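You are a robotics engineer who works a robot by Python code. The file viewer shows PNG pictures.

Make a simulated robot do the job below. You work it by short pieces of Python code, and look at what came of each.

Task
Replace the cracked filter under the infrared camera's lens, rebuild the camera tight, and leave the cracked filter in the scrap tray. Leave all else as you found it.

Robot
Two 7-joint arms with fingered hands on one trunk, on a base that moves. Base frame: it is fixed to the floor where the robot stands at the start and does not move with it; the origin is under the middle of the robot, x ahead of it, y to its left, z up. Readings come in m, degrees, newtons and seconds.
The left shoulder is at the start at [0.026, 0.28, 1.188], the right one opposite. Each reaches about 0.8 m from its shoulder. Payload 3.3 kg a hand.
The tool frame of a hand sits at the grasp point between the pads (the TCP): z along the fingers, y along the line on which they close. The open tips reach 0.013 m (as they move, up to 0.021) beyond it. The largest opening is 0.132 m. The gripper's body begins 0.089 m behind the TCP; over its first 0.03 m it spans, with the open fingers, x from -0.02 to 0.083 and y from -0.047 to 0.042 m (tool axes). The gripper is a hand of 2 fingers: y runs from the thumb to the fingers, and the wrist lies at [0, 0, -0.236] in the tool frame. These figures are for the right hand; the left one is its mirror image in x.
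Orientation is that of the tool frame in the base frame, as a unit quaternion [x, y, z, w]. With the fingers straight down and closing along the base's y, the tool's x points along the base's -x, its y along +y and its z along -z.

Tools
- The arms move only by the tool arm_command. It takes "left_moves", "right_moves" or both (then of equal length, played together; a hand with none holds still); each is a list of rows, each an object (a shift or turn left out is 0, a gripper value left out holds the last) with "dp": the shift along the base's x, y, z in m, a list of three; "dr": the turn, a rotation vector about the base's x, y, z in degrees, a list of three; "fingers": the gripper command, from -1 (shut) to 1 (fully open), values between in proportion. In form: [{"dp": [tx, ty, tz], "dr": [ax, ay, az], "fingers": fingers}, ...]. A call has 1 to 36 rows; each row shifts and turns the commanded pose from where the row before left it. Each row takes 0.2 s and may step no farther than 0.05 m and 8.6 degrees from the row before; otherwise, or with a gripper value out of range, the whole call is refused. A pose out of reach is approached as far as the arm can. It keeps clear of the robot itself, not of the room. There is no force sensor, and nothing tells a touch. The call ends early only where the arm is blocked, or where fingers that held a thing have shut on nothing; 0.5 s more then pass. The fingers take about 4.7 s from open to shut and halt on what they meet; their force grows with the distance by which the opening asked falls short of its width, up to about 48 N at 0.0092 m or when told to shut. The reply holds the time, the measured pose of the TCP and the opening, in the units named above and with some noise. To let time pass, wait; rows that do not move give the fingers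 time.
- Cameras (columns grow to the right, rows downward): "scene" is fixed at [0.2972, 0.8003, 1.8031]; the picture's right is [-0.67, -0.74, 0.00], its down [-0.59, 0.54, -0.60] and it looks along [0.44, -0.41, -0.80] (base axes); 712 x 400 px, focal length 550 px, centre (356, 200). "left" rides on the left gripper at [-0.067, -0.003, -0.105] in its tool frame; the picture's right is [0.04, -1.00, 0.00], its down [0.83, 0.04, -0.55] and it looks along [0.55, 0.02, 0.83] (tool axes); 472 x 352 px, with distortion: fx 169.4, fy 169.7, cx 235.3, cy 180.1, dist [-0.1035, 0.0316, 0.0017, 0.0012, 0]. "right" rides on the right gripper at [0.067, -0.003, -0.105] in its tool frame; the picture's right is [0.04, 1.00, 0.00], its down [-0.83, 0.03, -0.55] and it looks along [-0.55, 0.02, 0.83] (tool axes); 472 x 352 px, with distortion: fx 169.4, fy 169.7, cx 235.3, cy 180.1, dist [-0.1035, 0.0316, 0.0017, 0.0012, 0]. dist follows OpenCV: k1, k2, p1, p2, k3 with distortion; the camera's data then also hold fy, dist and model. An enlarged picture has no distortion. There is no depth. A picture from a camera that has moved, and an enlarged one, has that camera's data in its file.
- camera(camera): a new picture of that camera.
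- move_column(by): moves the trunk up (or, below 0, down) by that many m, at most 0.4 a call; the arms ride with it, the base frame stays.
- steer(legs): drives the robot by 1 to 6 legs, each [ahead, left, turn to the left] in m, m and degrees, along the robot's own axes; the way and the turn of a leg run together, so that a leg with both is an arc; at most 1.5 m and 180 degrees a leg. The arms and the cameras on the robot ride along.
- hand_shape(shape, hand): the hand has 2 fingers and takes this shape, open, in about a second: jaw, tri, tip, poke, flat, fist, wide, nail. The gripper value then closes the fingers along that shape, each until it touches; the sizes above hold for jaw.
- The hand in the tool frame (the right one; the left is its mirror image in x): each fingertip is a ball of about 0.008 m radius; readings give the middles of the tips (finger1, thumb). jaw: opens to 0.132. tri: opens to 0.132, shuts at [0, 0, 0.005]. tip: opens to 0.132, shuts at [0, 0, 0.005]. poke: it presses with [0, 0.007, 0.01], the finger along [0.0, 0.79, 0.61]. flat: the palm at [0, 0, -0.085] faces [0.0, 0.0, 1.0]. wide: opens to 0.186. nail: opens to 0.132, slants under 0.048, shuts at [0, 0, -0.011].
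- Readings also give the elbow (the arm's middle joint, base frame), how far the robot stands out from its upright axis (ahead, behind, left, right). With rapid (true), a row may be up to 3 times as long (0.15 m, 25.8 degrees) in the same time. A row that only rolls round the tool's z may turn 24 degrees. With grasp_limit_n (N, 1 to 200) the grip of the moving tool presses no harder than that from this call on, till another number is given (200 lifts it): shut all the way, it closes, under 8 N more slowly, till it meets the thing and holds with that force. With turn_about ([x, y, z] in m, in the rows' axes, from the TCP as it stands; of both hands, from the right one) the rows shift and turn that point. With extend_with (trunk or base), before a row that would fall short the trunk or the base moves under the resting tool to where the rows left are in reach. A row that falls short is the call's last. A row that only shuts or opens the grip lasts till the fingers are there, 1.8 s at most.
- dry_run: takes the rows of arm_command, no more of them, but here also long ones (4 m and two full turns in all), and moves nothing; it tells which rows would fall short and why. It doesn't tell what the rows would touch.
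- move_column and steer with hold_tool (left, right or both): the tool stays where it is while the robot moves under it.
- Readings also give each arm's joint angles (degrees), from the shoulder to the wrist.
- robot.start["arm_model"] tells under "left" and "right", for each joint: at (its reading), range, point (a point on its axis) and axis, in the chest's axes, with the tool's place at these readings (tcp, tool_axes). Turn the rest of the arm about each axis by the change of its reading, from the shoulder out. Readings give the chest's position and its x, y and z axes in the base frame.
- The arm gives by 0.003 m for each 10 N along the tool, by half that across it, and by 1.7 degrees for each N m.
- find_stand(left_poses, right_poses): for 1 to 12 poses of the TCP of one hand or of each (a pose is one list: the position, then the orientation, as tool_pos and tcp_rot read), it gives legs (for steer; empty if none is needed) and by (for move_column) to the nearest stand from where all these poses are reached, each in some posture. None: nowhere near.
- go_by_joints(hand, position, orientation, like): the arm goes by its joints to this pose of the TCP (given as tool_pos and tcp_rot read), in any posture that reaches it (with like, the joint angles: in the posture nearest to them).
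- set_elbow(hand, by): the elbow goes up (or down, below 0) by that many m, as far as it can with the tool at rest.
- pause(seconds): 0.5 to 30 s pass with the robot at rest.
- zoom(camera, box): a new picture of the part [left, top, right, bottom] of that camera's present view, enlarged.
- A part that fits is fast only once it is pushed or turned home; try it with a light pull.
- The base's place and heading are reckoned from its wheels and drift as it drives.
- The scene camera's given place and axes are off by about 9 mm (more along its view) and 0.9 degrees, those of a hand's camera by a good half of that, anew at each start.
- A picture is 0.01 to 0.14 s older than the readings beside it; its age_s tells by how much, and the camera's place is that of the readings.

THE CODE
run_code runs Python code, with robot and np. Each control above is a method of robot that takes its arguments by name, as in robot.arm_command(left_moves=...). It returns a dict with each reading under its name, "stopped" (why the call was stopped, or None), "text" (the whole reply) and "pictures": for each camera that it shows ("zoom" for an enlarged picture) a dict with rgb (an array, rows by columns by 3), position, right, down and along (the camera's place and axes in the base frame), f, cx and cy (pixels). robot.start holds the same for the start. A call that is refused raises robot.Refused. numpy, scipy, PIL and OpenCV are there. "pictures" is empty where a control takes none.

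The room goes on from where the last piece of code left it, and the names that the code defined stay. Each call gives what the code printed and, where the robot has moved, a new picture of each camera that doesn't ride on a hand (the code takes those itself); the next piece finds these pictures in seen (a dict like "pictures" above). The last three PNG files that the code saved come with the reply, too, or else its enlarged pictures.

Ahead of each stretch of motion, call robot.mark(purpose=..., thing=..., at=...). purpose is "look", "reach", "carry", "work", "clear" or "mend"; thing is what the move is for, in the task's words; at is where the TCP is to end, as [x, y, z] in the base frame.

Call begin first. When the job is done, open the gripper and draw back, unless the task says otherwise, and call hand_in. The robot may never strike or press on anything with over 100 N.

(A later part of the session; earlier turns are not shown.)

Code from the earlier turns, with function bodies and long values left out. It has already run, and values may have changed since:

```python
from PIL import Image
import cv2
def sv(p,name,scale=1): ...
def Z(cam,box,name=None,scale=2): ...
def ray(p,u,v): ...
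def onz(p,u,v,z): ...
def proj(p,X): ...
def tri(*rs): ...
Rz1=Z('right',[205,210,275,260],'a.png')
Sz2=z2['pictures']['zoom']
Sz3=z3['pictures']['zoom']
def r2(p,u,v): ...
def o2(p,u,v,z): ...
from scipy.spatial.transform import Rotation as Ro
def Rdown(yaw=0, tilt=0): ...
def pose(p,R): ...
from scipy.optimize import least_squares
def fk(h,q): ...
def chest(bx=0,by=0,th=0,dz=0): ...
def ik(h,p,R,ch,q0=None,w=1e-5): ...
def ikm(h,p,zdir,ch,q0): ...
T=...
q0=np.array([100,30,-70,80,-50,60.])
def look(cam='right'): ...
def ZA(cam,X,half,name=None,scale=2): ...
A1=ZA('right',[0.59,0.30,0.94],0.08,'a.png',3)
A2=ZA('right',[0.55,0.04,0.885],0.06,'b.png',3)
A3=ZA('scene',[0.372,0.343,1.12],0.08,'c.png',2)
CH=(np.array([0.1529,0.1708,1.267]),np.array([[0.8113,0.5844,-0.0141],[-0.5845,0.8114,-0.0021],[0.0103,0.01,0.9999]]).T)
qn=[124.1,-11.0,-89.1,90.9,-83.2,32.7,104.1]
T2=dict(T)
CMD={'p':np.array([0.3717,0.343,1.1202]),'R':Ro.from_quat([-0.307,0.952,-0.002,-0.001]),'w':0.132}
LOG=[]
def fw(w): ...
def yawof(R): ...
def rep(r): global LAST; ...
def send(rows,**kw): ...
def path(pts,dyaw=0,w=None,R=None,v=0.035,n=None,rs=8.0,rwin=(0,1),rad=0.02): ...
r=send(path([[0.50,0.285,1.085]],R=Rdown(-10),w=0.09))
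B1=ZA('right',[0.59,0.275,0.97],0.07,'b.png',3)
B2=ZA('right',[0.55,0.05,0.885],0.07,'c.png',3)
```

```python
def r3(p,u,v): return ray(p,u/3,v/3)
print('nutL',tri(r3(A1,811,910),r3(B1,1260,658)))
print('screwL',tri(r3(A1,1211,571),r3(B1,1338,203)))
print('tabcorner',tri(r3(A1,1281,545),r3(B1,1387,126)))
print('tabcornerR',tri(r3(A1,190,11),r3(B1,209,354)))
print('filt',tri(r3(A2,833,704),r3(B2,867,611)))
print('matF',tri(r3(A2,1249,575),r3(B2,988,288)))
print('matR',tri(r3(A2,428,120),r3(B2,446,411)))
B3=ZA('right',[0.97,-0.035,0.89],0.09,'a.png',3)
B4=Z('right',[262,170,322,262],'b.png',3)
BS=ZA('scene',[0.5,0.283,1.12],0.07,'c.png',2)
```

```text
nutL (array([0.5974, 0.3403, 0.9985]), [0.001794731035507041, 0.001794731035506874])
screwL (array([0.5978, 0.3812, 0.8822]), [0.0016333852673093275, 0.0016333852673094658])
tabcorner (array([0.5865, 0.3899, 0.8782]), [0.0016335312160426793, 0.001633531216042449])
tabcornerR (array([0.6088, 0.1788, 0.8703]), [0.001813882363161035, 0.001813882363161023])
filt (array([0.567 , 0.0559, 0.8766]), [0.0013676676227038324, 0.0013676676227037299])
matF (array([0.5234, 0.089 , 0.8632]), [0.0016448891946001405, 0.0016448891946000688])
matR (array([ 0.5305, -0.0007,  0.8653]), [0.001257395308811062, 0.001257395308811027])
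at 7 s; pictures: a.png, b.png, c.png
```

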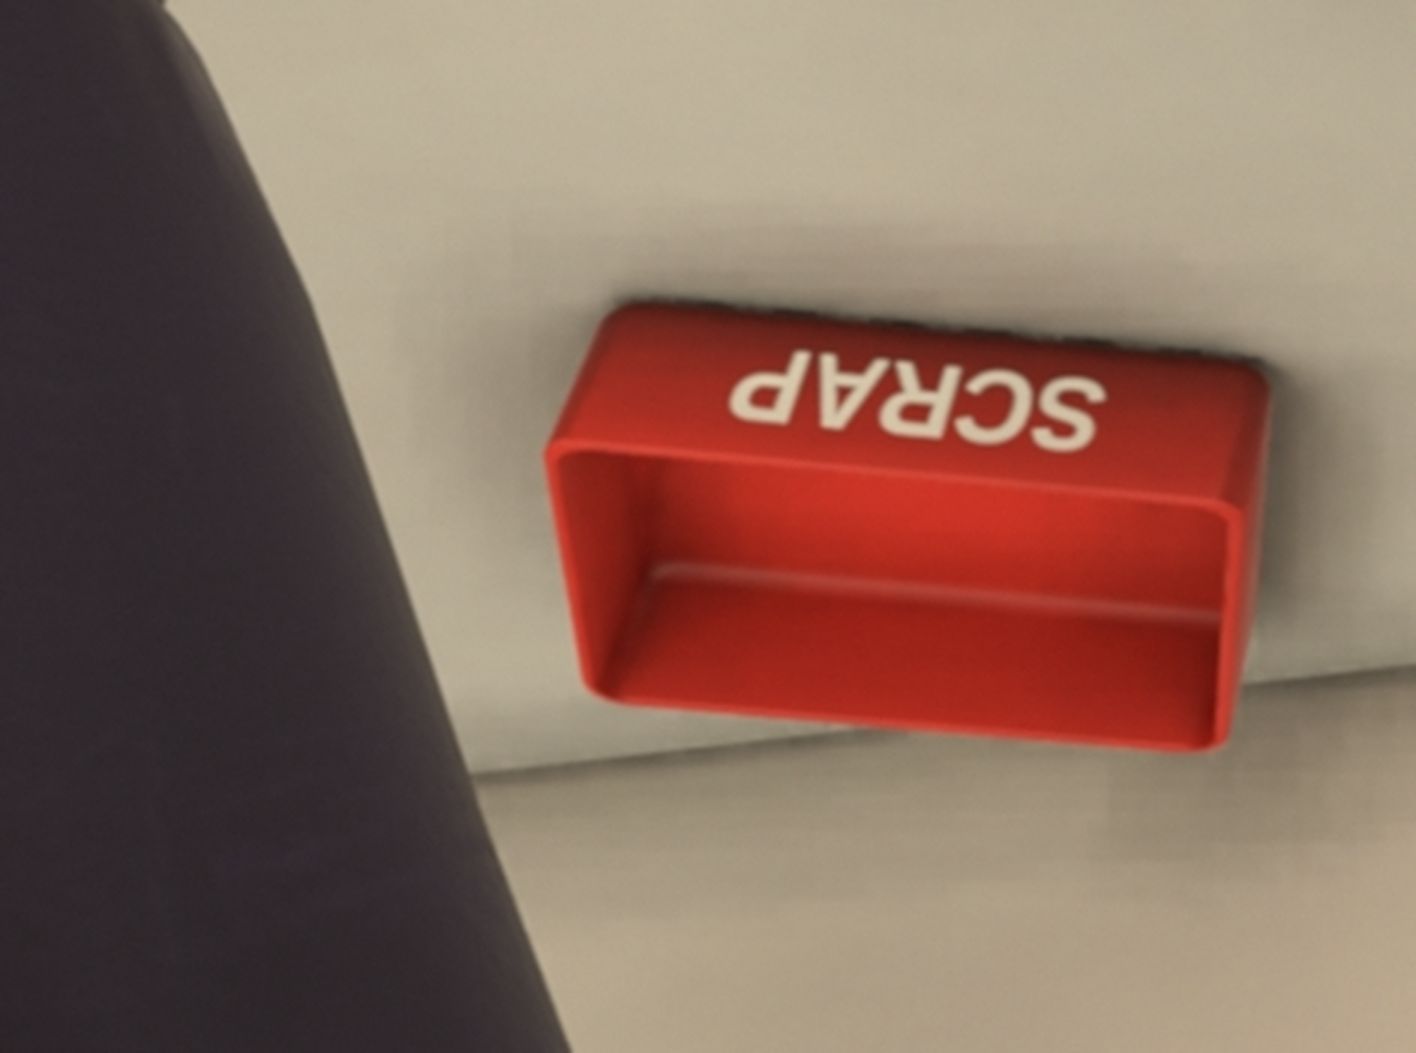

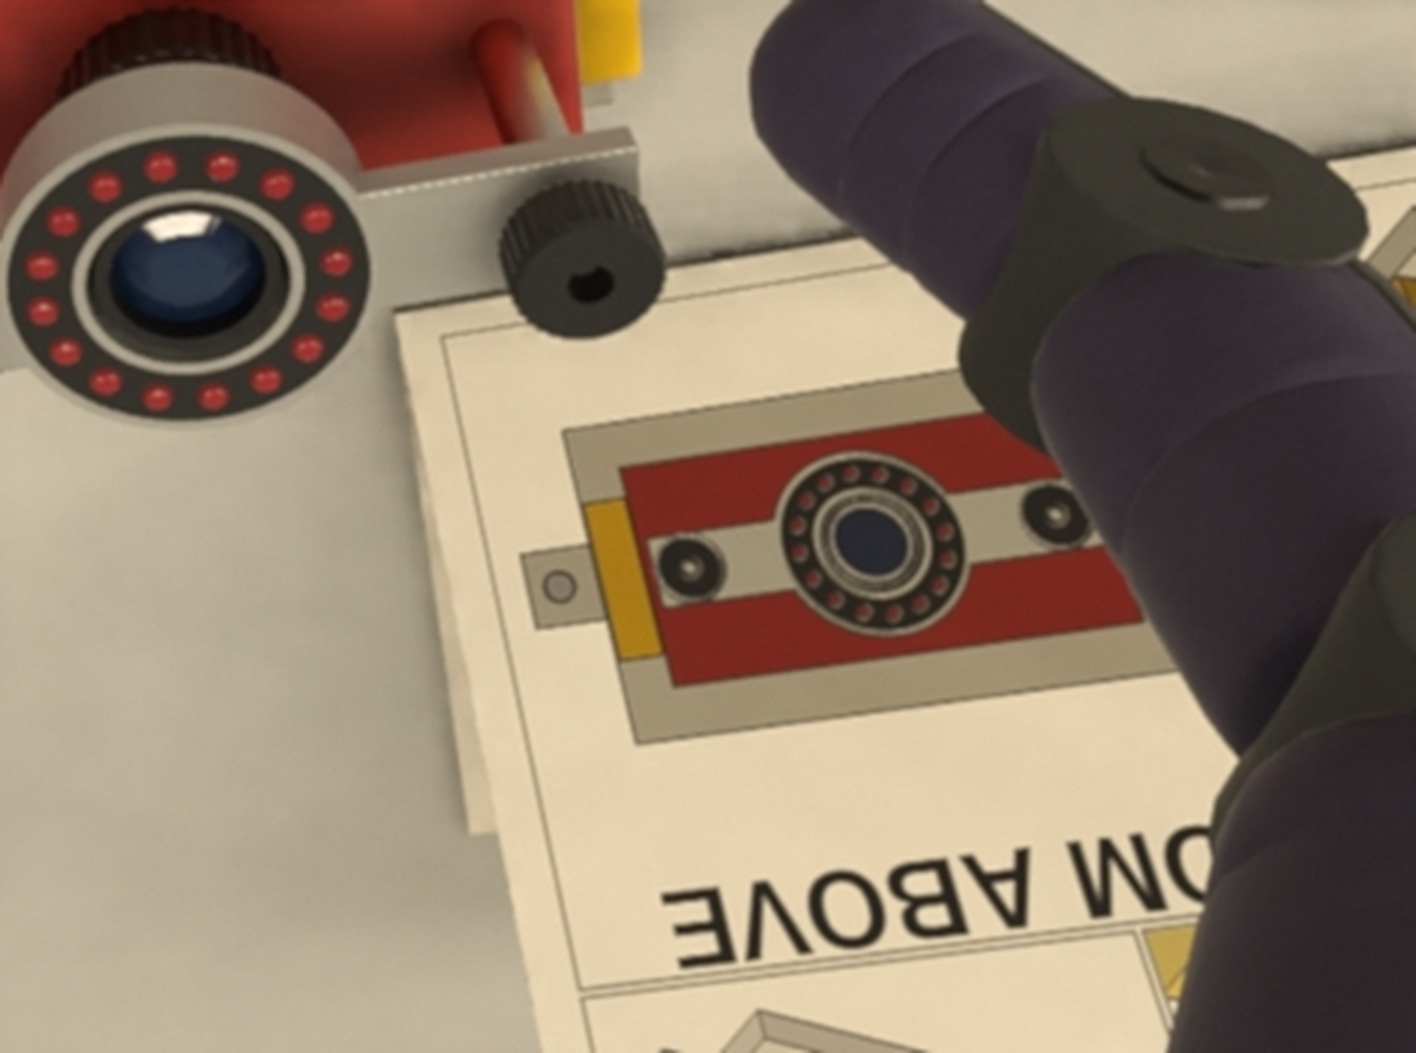

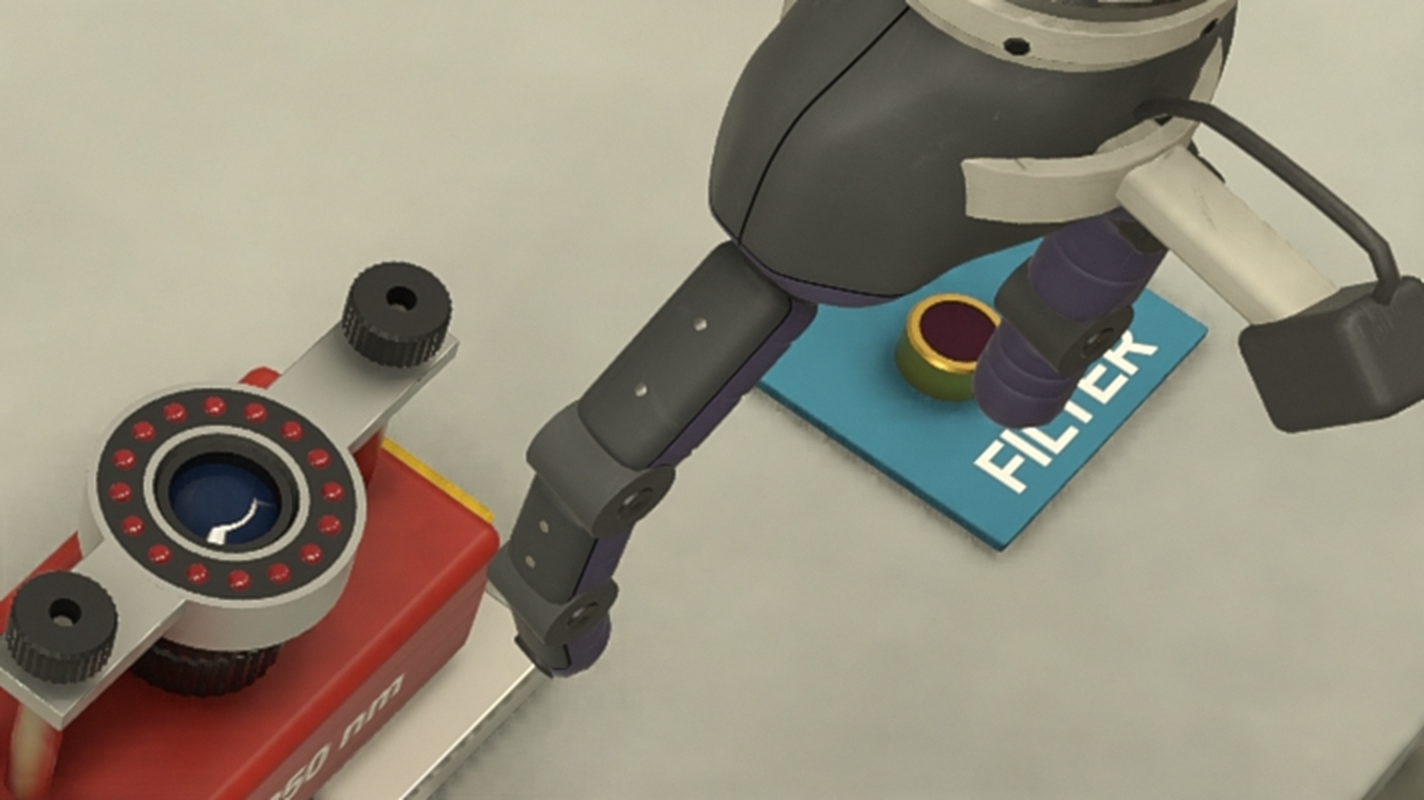

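```python
SC1=ZA('scene',[0.594,0.275,0.955],0.09)   # clear scene view of the whole camera, kept for later
r=send(path([[0.594,0.338,1.042]],R=Rdown(-58),w=0.056))
sv(look()[1],'a.png',3)
C1=ZA('right',[0.595,0.305,0.97],0.065,'b.png',3)
CS=ZA('scene',[0.594,0.336,1.02],0.05,'c.png',2)
```

```text
t 8.7 pos [0.5943 0.3365 1.0452] err mm [ 0.3 -1.5  3.2] rot err [-0.21 -0.14  0.1 ] yaw -57.9 w 0.0557 
  q [114.8, 0.2, -118.3, 67.0, -73.7, 32.8, 159.1] tips [[0.0005, 0.0361, 0.0051], [-0.0001, -0.0359, 0.0056]] stopped None
at 9 s; pictures: scene, a.png, b.png, c.png
```

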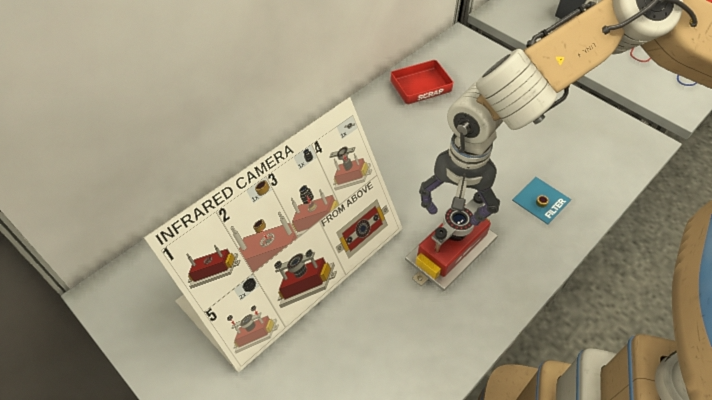

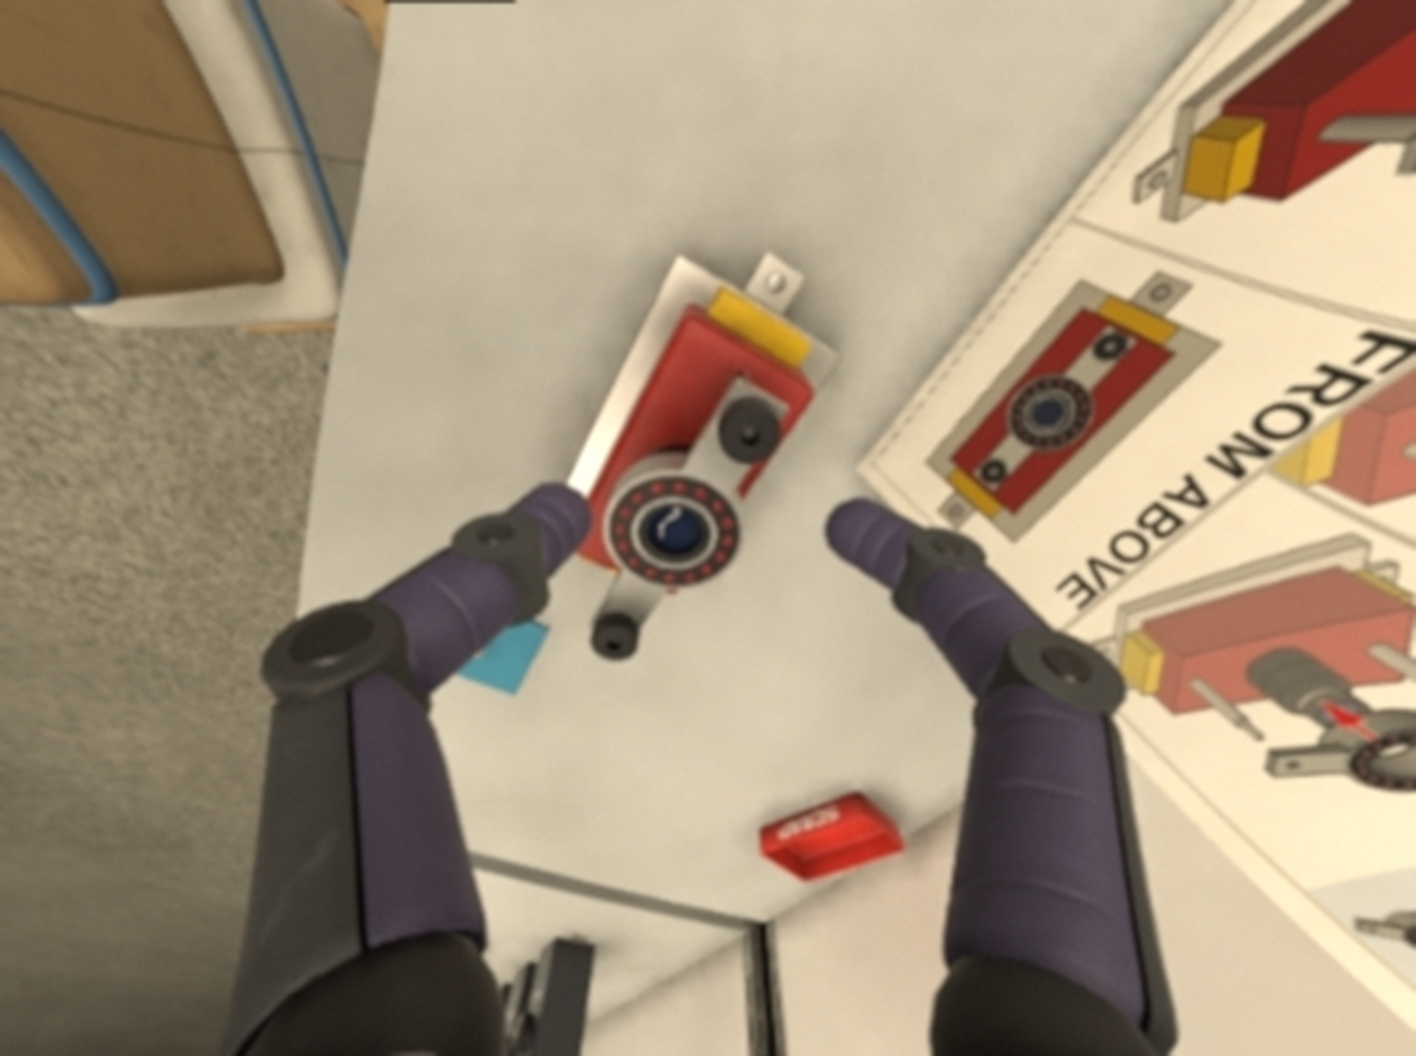

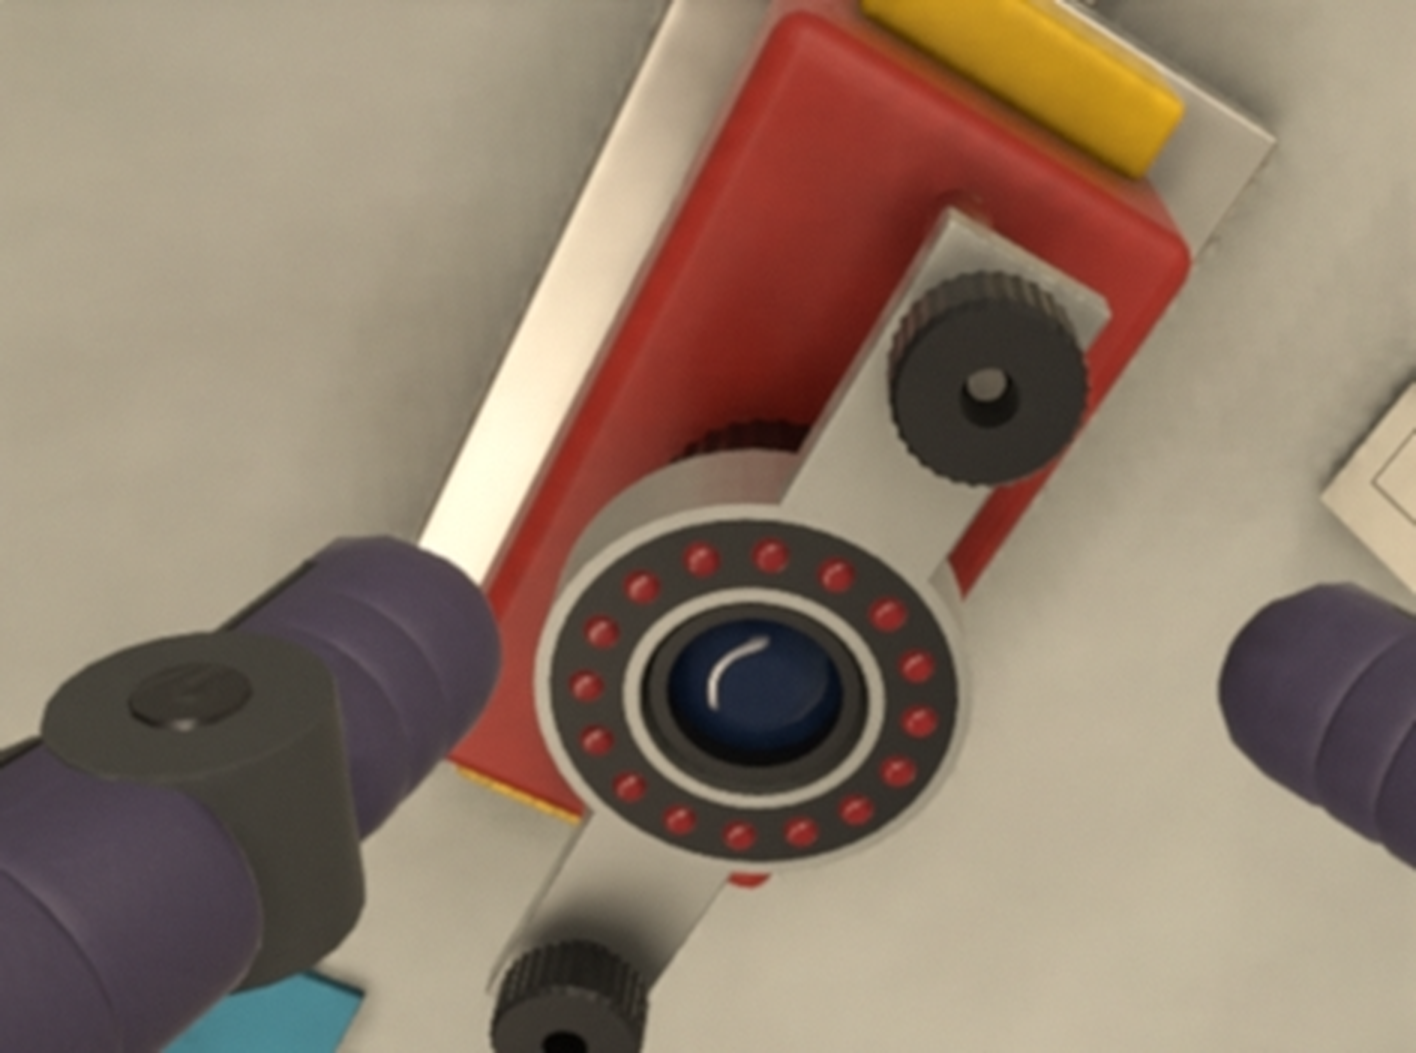

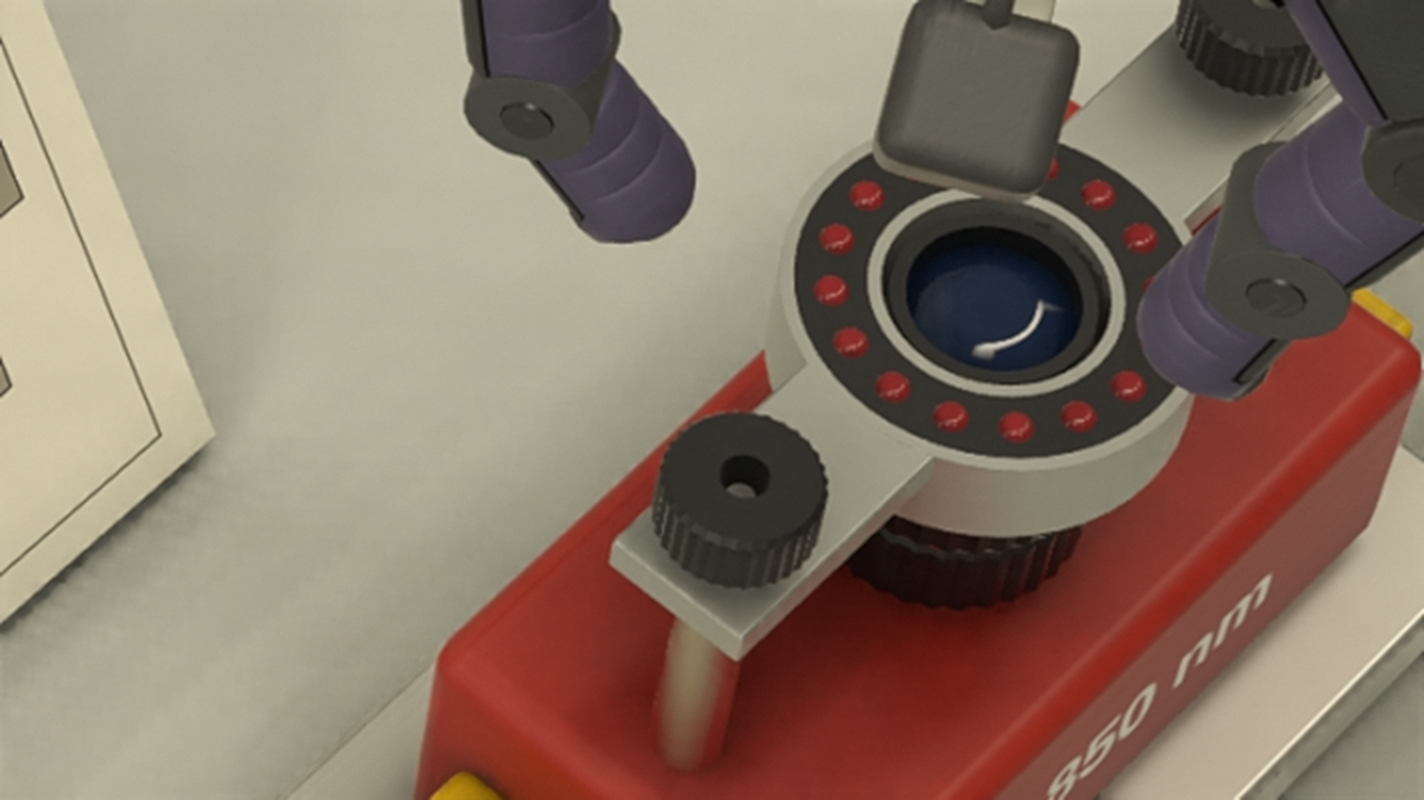

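```python
C2=Z('right',[212,75,292,135],'a.png',3)
C3=Z('right',[245,255,310,303],'b.png',3)
sv(SC1,'c.png',2)
C4=Z('right',[160,190,230,240])
```

```text
at 9 s; pictures: a.png, b.png, c.png
```

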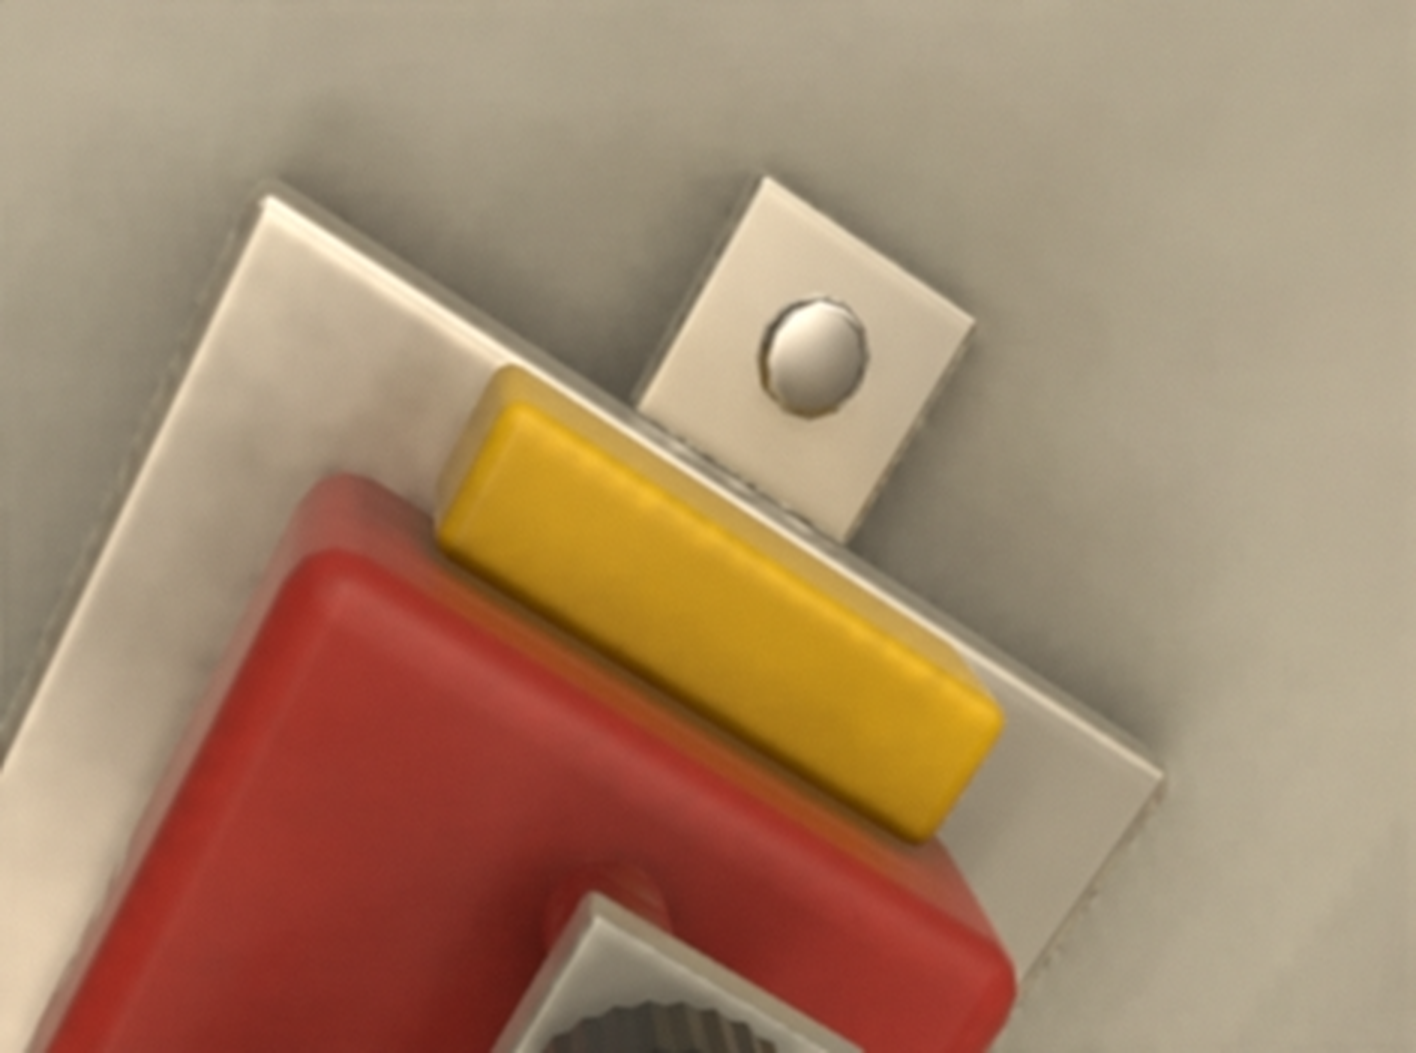

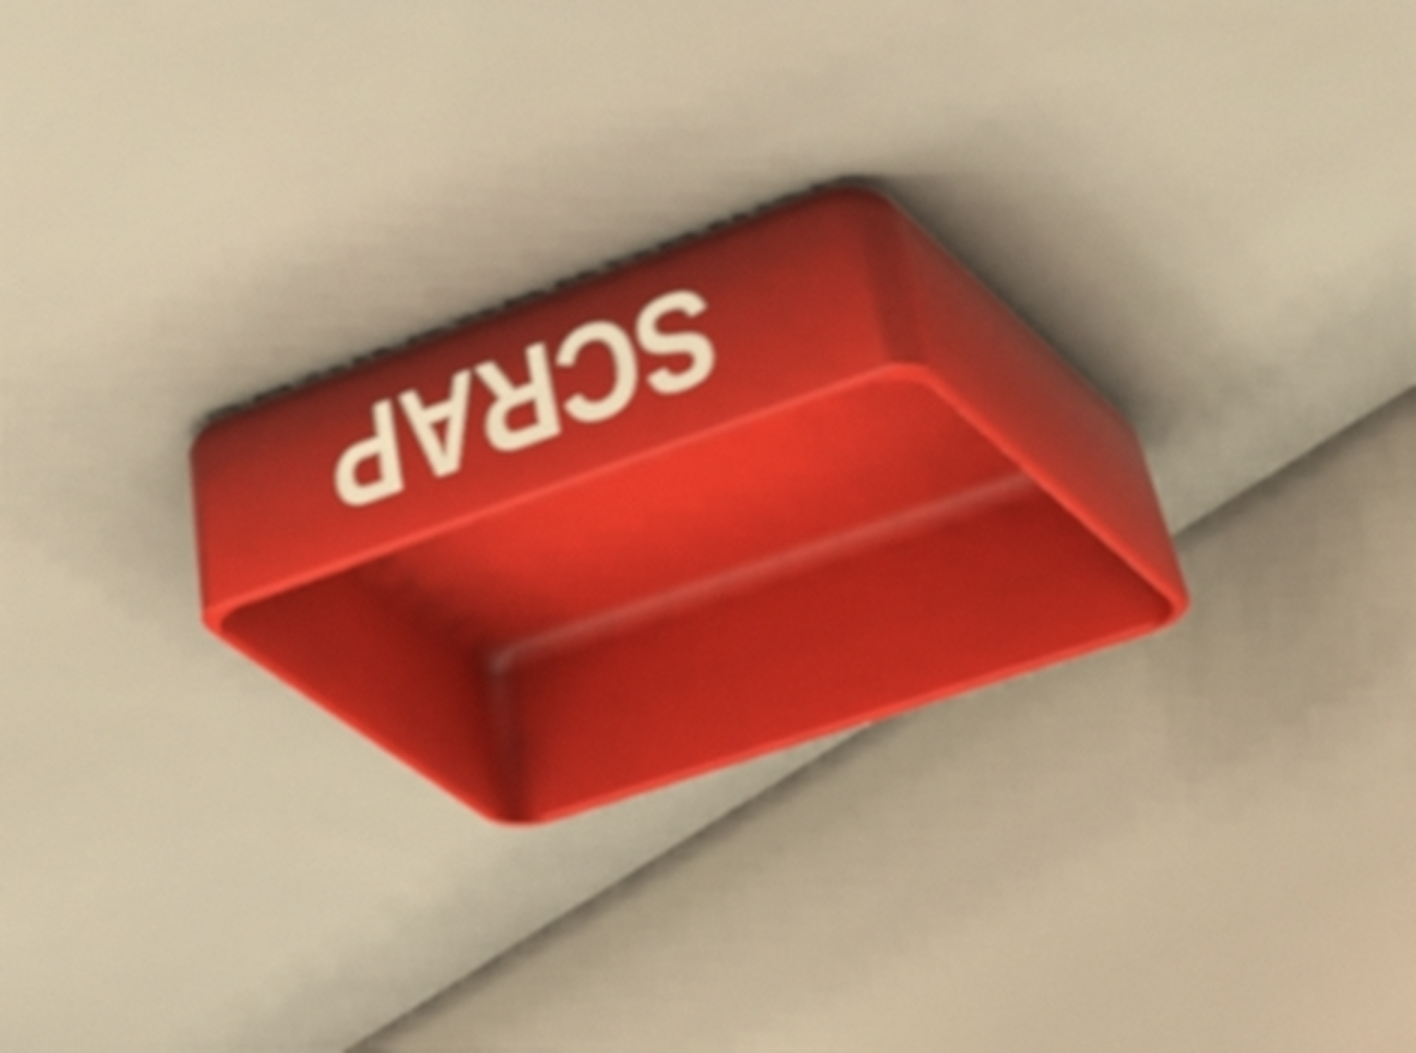

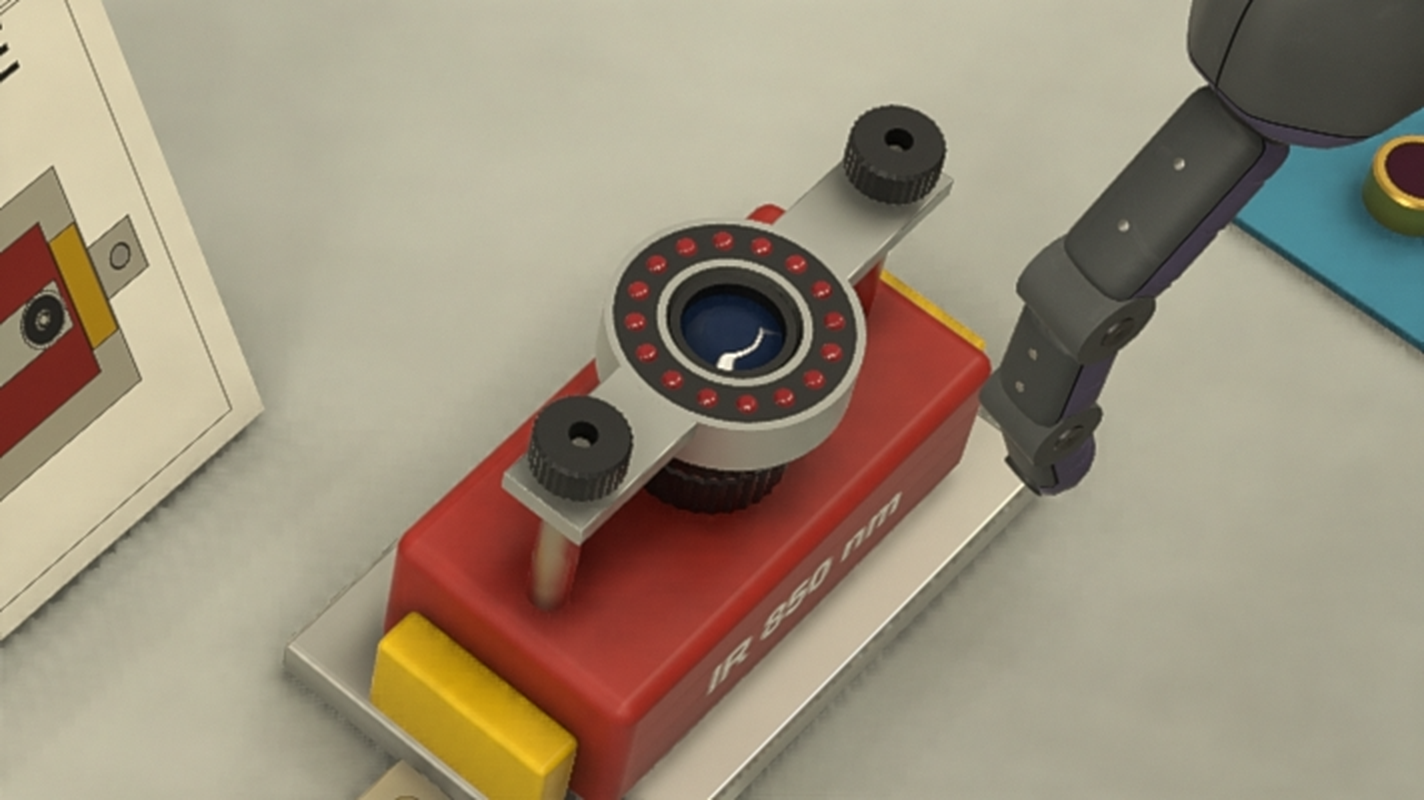

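```python
ST=ZA('scene',[0.97,-0.035,0.89],0.09,'a.png',2)
sv(C4,'b.png',3)
C5=Z('right',[165,130,305,220],'c.png',3)
```

```text
at 9 s; pictures: a.png, b.png, c.png
```

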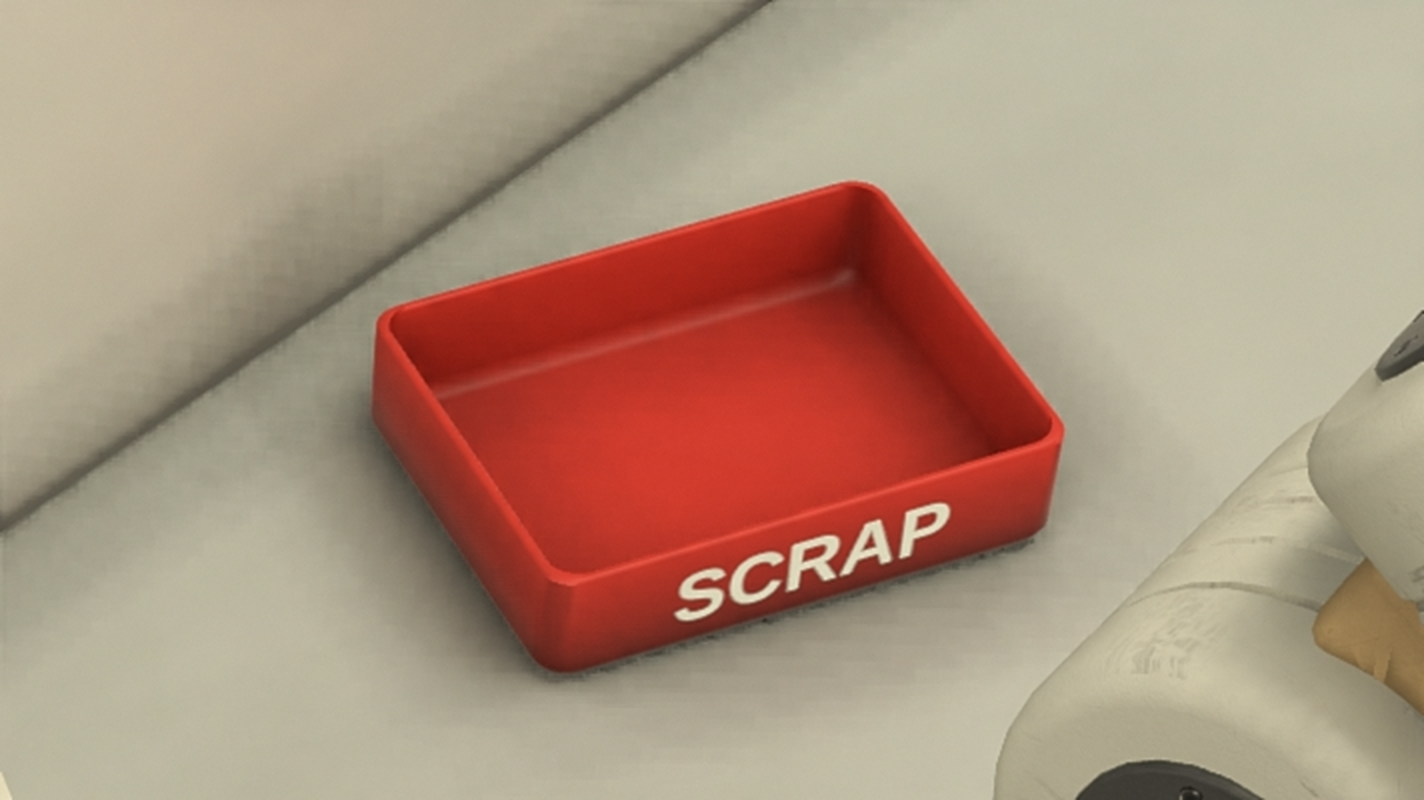

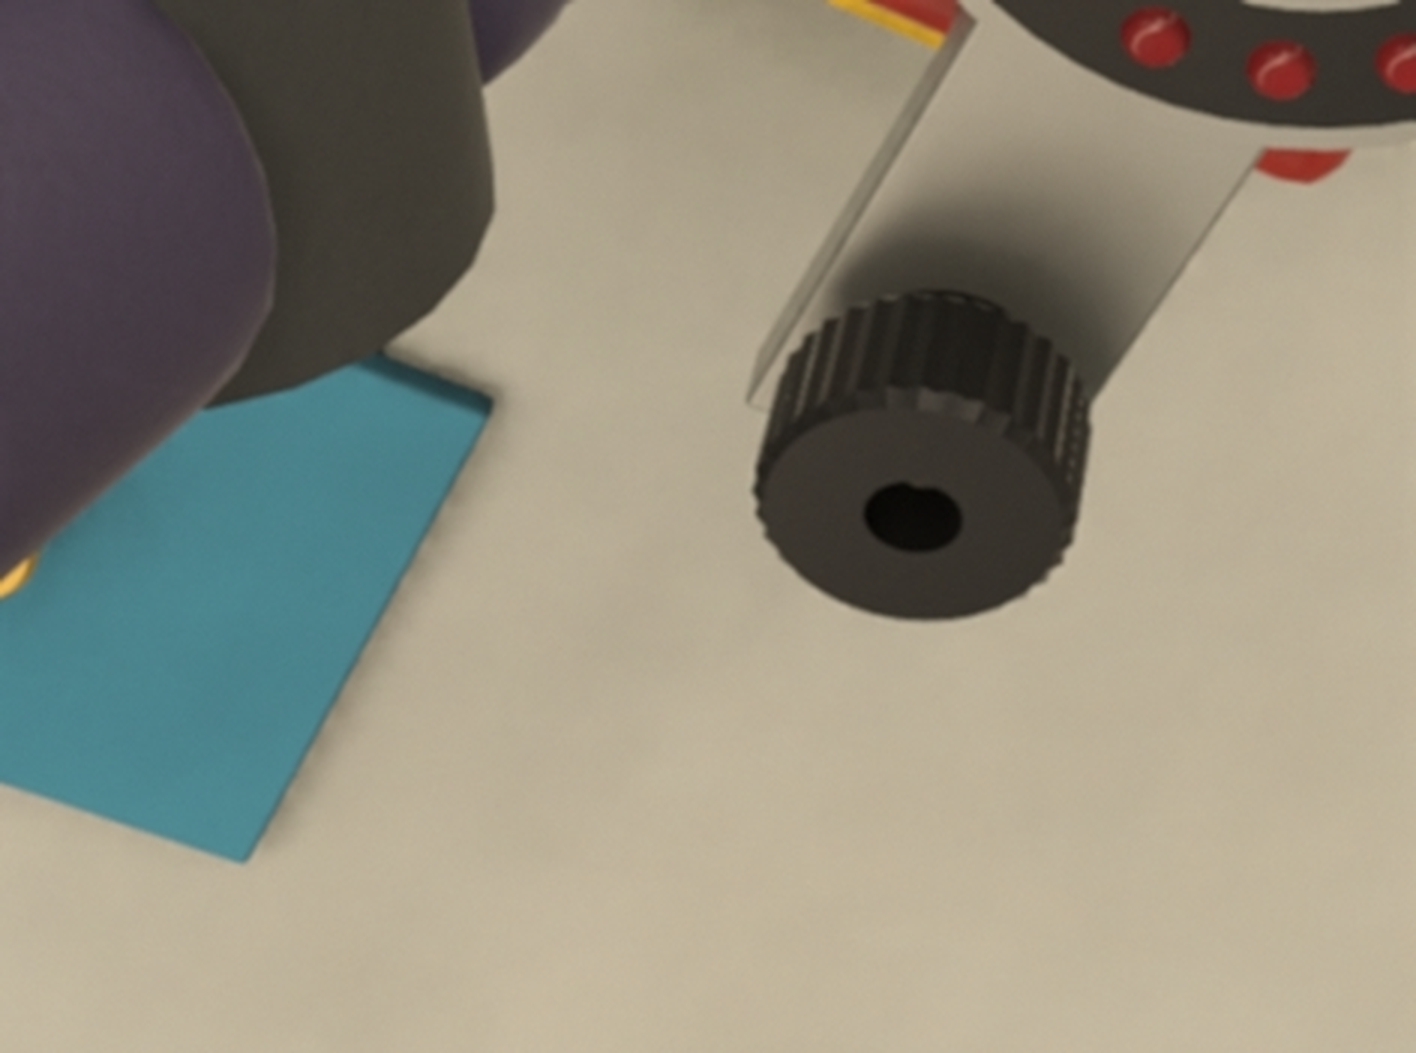

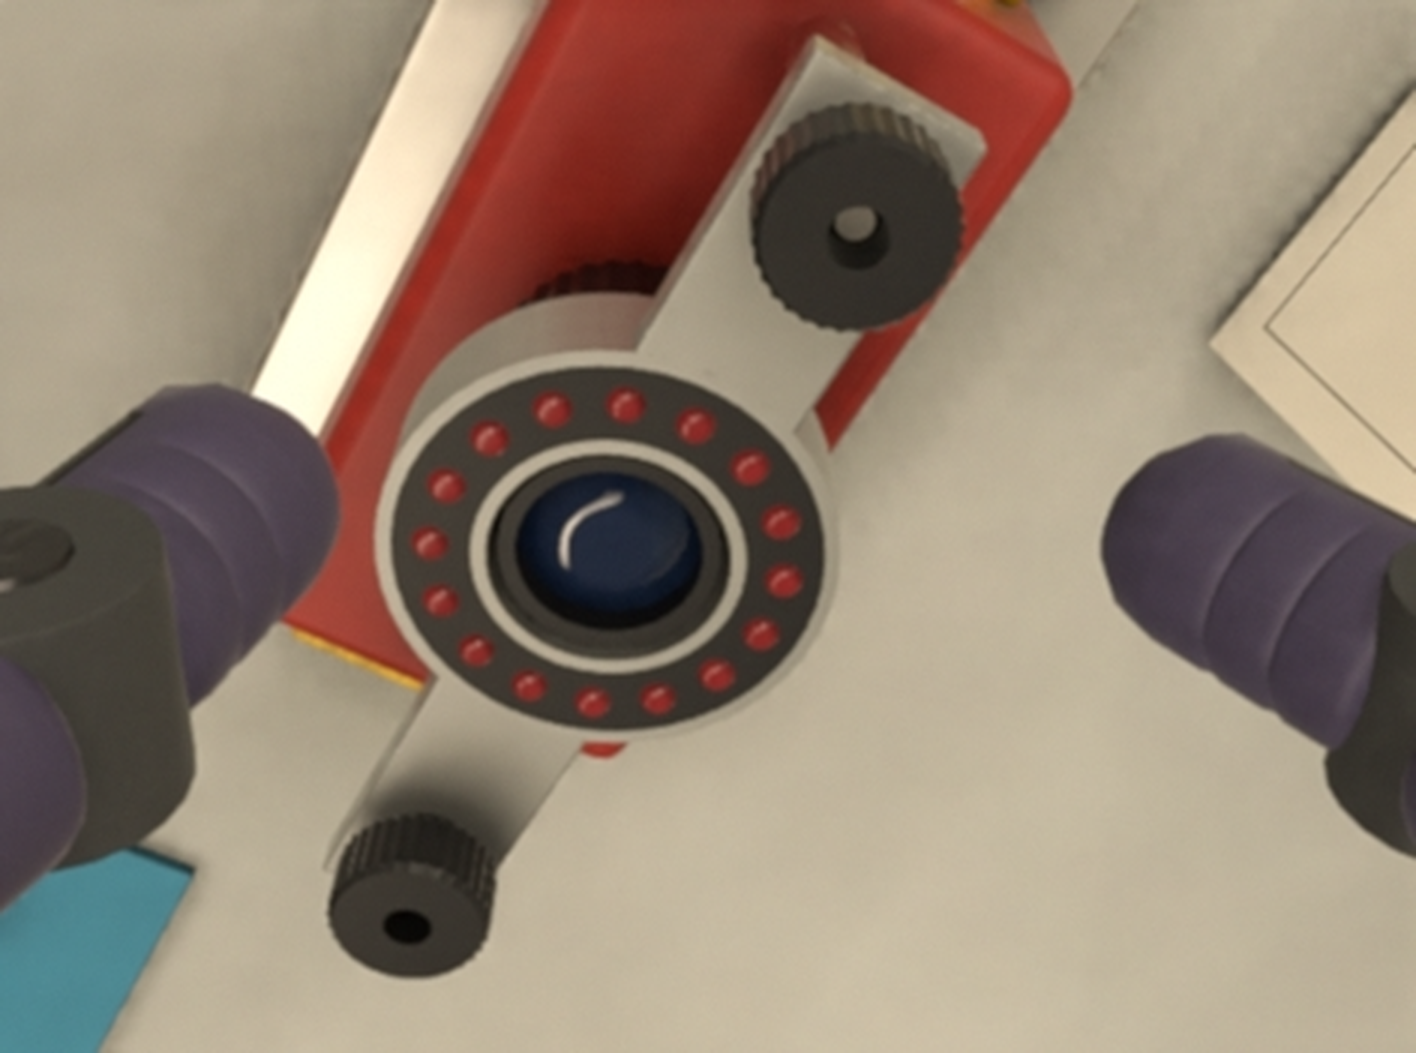

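```python
OBS=[]
def add(name,*l):
    for p,u,v in l:
        s=2 if p['rgb'].shape[1]==712 else 3
        OBS.append((name,p,u/s,v/s))
add('nutL',(A1,811,910),(B1,1260,658),(C1,990,398),(CS,745,476))
add('nutR',(B1,421,798),(C4,913,517),(SC1,899,140))
add('tabL1',(A1,1281,545),(B1,1387,126),(C2,766,177),(Sz2,487,703))
add('tabL2',(C2,974,321),(Sz2,426,655),(B1,1389,241))
add('tabR1',(A1,190,11),(B1,209,354))
add('plL1',(A1,1256,386),(C2,266,201),(Sz2,641,723))
add('plL2',(C2,1162,774),(SC1,287,650))
add('plR1',(B1,254,165),(Sz2,995,369))
add('matF',(A2,1249,575),(B2,988,288),(Sz3,803,678))
add('matR',(A2,428,120),(B2,446,411),(Sz3,1071,393))
add('matRf',(A2,446,782),(C4,245,861),(Sz3,665,131))
add('matFf',(C4,490,414),(Sz3,392,400))
add('filt',(A2,833,704),(B2,867,611),(Sz3,746,396))
add('brd',(B1,1047,688),(C1,1322,497),(CS,214,435),(A1,704,836))
add('brdi',(B1,1098,714),(C1,1375,482),(CS,160,435),(A1,745,853))
add('P',(B3,801,351),(C3,383,402),(ST,904,557))
add('tNL',(B3,1238,507),(C3,912,368),(ST,562,580))
add('tNR',(B3,553,447),(C3,212,618),(ST,1058,433))
add('tFR',(B3,592,693),(C3,512,822),(ST,862,185))
add('tFL',(B3,1217,745),(C3,1180,612),(ST,385,315))
add('brL1',(B1,1308,508),(C2,598,917),(CS,741,640),(A1,940,822))
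add('brL2',(C1,1110,316),(CS,613,545))
add('brR1',(B1,339,678),(SC1,952,179))
lb=[(984,633),(963,585),(920,550),(861,531),(794,531),(734,552),(688,590),(665,637),(666,687),(690,731),(735,763),(791,780),(850,779),(907,761),(953,727),(980,683)]
lc=[(837,576),(771,556),(702,560),(642,587),(602,632),(586,686),(597,740),(630,788),(680,821),(740,836),(801,832),(856,810),(898,772),(920,721),(917,666),(888,614)]
ls=[(672,380),(707,399),(747,404),(783,397),(814,379),(831,352),(834,321),(821,290),(796,264),(761,246),(723,241),(686,247),(657,264),(638,290),(635,321),(646,353)]
for i in range(0,16,2): add('led%d'%i,(B1,*lb[i]),(C1,*lc[i]),(SC1,*ls[i]))
SAMEZ=[['nutL','nutR'],['tabL1','tabL2','tabR1'],['plL1','plL2','plR1'],['matF','matR','matRf','matFf'],['led%d'%i for i in range(0,16,2)],['brL1','brL2','brR1']]
def isS(p): return p['rgb'].shape[1]==712
def key(p): return 'S' if isS(p) else tuple(np.round(p['position'],4))
def appl(p,c,d=None):
    M=np.stack([p['right'],p['down'],p['along']],1); U,_,V=np.linalg.svd(M); M=U@V
    o=p['position']+M@c[:3]; M=M@Ro.from_rotvec(c[3:6]).as_matrix()
    if d is not None: o=o+d[:3]; M=Ro.from_rotvec(d[3:]).as_matrix()@M
    q=dict(p); q.update(position=o,right=M[:,0],down=M[:,1],along=M[:,2]); return q
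def BA(verbose=True):
    global HC,SCc,PT,DP
    names=sorted({o[0] for o in OBS}); keys=[k for k in dict.fromkeys(key(o[1]) for o in OBS) if k!='S']
    X0=[tri(*[ray(p,u,v) for n,p,u,v in OBS if n==m])[0] for m in names]
    pics={id(o[1]):o[1] for o in OBS}
    nk=len(keys)
    def f(x):
        hc,sc=x[:6],x[6:12]; D=x[12:12+6*nk].reshape(-1,6); X=x[12+6*nk:].reshape(-1,3)
        Q={i:(appl(p,sc) if isS(p) else appl(p,hc,D[keys.index(key(p))])) for i,p in pics.items()}
        r=[(proj(Q[id(p)],X[names.index(n)])-[u,v])/(2.5 if n[0] in 'tP' and n[:3]!='tab' else 0.7) for n,p,u,v in OBS]
        r+=[hc/np.r_[[.004]*3,[.008]*3],sc/np.r_[[.03]*3,[.04]*3],(D/np.r_[[.0004]*3,[.0015]*3]).ravel()]
        for g in SAMEZ:
            z=np.array([X[names.index(n)][2] for n in g]); r.append((z-z.mean())/0.0002)
        return np.concatenate(r)
    s=least_squares(f,np.r_[np.zeros(12+6*nk),np.ravel(X0)],x_scale=0.001,loss='soft_l1',f_scale=2)
    sd=np.sqrt(np.diag(np.linalg.inv(s.jac.T@s.jac)))
    HC,SCc=s.x[:6],s.x[6:12]; DP=dict(zip(keys,s.x[12:12+6*nk].reshape(-1,6))); PT=dict(zip(names,s.x[12+6*nk:].reshape(-1,3)))
    print('cost',s.cost,'hand',HC,sd[:6],'\nscene',SCc); print(np.array(list(DP.values()))*1000)
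    for i,o in enumerate(OBS):
        if np.linalg.norm(s.fun[2*i:2*i+2])>2: print('big',o[0],key(o[1]),s.fun[2*i:2*i+2])
    if verbose:
        for n,e in zip(names,sd[12+6*nk:].reshape(-1,3)): print(n,PT[n],(e*1000).round(1))
def cal(p): return appl(p,SCc) if isS(p) else appl(p,HC,DP.get(key(p)))
BA()
def tips(r):
    R=Ro.from_quat(r['right_tcp_rot']); return np.array(r['right_tool_pos'])+R.apply(r['right_fingertips'])
def over(p,name,circles=(),balls=(),pts=()):
    s=2 if isS(p) else 3; q=cal(p)
    im=cv2.resize(p['rgb'],None,fx=s,fy=s,interpolation=cv2.INTER_CUBIC); a=np.linspace(0,2*np.pi,72)[:,None]
    def pl(X,c): cv2.polylines(im,[np.round((proj(q,X)*s-0.5)*16).astype(np.int32)],True,c,1,cv2.LINE_AA,4)
    for c,r in circles: pl(np.array(c)+r*(np.cos(a)*[1,0,0]+np.sin(a)*[0,1,0]),(0,255,0))
    for c in balls:
        d=c-q['position']; d/=np.linalg.norm(d); e=np.cross(d,[0,0,1]); e/=np.linalg.norm(e); pl(c+0.008*(np.cos(a)*e+np.sin(a)*np.cross(d,e)),(255,255,0))
    for c in pts: cv2.drawMarker(im,tuple(int(v) for v in proj(q,c)*s),(0,255,255),cv2.MARKER_CROSS,14,1)
    Image.fromarray(im).save(name)
n=PT['nutL']; cs=[(n,0.011),(n-[0,0,.011],0.011)]
over(C1,'a.png',cs,tips(LAST)); over(CS,'b.png',cs,tips(LAST))
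```

```text
cost 221.48705556313377 hand [-0.0043  0.0027  0.0018  0.0079  0.0154 -0.0116] [0.0012 0.0025 0.0035 0.002  0.0043 0.0053] 
scene [ 0.007   0.0064 -0.0063 -0.0027 -0.0316 -0.0368]
[[ 0.23    0.0895  0.3308 -0.2716  0.9293  0.666 ]
 [-0.4114  0.0151 -0.1844 -1.2793 -2.9121  0.1894]
 [ 0.1494 -0.1051 -0.1279  2.1117  0.3308 -0.3571]]
big brd (np.float64(0.4338), np.float64(0.2917), np.float64(1.1933)) [0.89   2.7162]
big brd (np.float64(0.3199), np.float64(0.3019), np.float64(1.2261)) [ 22.9614 -38.3174]
big brdi (np.float64(0.4338), np.float64(0.2917), np.float64(1.1933)) [0.9656 2.0351]
big brdi (np.float64(0.3199), np.float64(0.3019), np.float64(1.2261)) [ 14.9629 -24.3843]
big brL1 (np.float64(0.3199), np.float64(0.3019), np.float64(1.2261)) [-2.3949  1.585 ]
P [ 0.9432 -0.0046  0.875 ] [4.1 4.1 5.2]
brL1 [0.5938 0.3532 0.9744] [1.2 1.1 4.3]
brL2 [0.6151 0.3554 0.9744] [1.3 1.2 4.3]
brR1 [0.6071 0.2209 0.9744] [0.9 0.9 4.3]
brd [0.7065 0.3336 0.8745] [1.7 1.6 4.6]
brdi [0.7088 0.3429 0.8808] [1.8 1.6 4.6]
filt [0.5687 0.0626 0.8817] [1.4 1.4 4.6]
led0 [0.6087 0.3102 0.9757] [1.1 1.  4.3]
led10 [0.6279 0.2742 0.9757] [1.  1.  4.3]
led12 [0.6329 0.2902 0.9757] [1.1 1.1 4.3]
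led14 [0.6249 0.3053 0.9757] [1.1 1.1 4.3]
led2 [0.5937 0.3022 0.9757] [1.  0.9 4.3]
led4 [0.5888 0.2859 0.9757] [0.9 0.9 4.3]
led6 [0.5968 0.271  0.9757] [0.9 0.9 4.3]
led8 [0.613  0.2661 0.9757] [0.9 0.9 4.3]
matF [0.5257 0.0938 0.8683] [1.1 1.  4.6]
matFf [0.6145 0.1025 0.8683] [1.3 1.3 4.6]
matR [0.5349 0.0046 0.8684] [1.6 1.4 4.6]
matRf [0.6233 0.0134 0.8683] [1.7 1.6 4.6]
nutL [0.6053 0.3436 0.9903] [1.2 1.1 4.3]
nutR [0.6162 0.2327 0.9902] [0.9 0.9 4.3]
plL1 [0.5546 0.367  0.8781] [1.3 1.1 4.5]
plL2 [0.6509 0.3772 0.878 ] [1.6 1.4 4.5]
plR1 [0.5711 0.2006 0.878 ] [0.9 0.9 4.5]
tFL [1.0605 0.0489 0.8962] [4.8 4.5 5. ]
tFR [ 1.0258 -0.0704  0.8942] [4.7 4.7 5.1]
tNL [0.9697 0.0783 0.8972] [4.1 3.9 5. ]
tNR [ 0.9359 -0.0425  0.895 ] [4.1 4.2 5.1]
tabL1 [0.5893 0.3934 0.8716] [1.5 1.3 4.5]
tabL2 [0.6117 0.3957 0.8716] [1.6 1.4 4.5]
tabR1 [0.6098 0.1822 0.8716] [1.1 1.  4.5]
at 9 s; pictures: a.png, b.png
```

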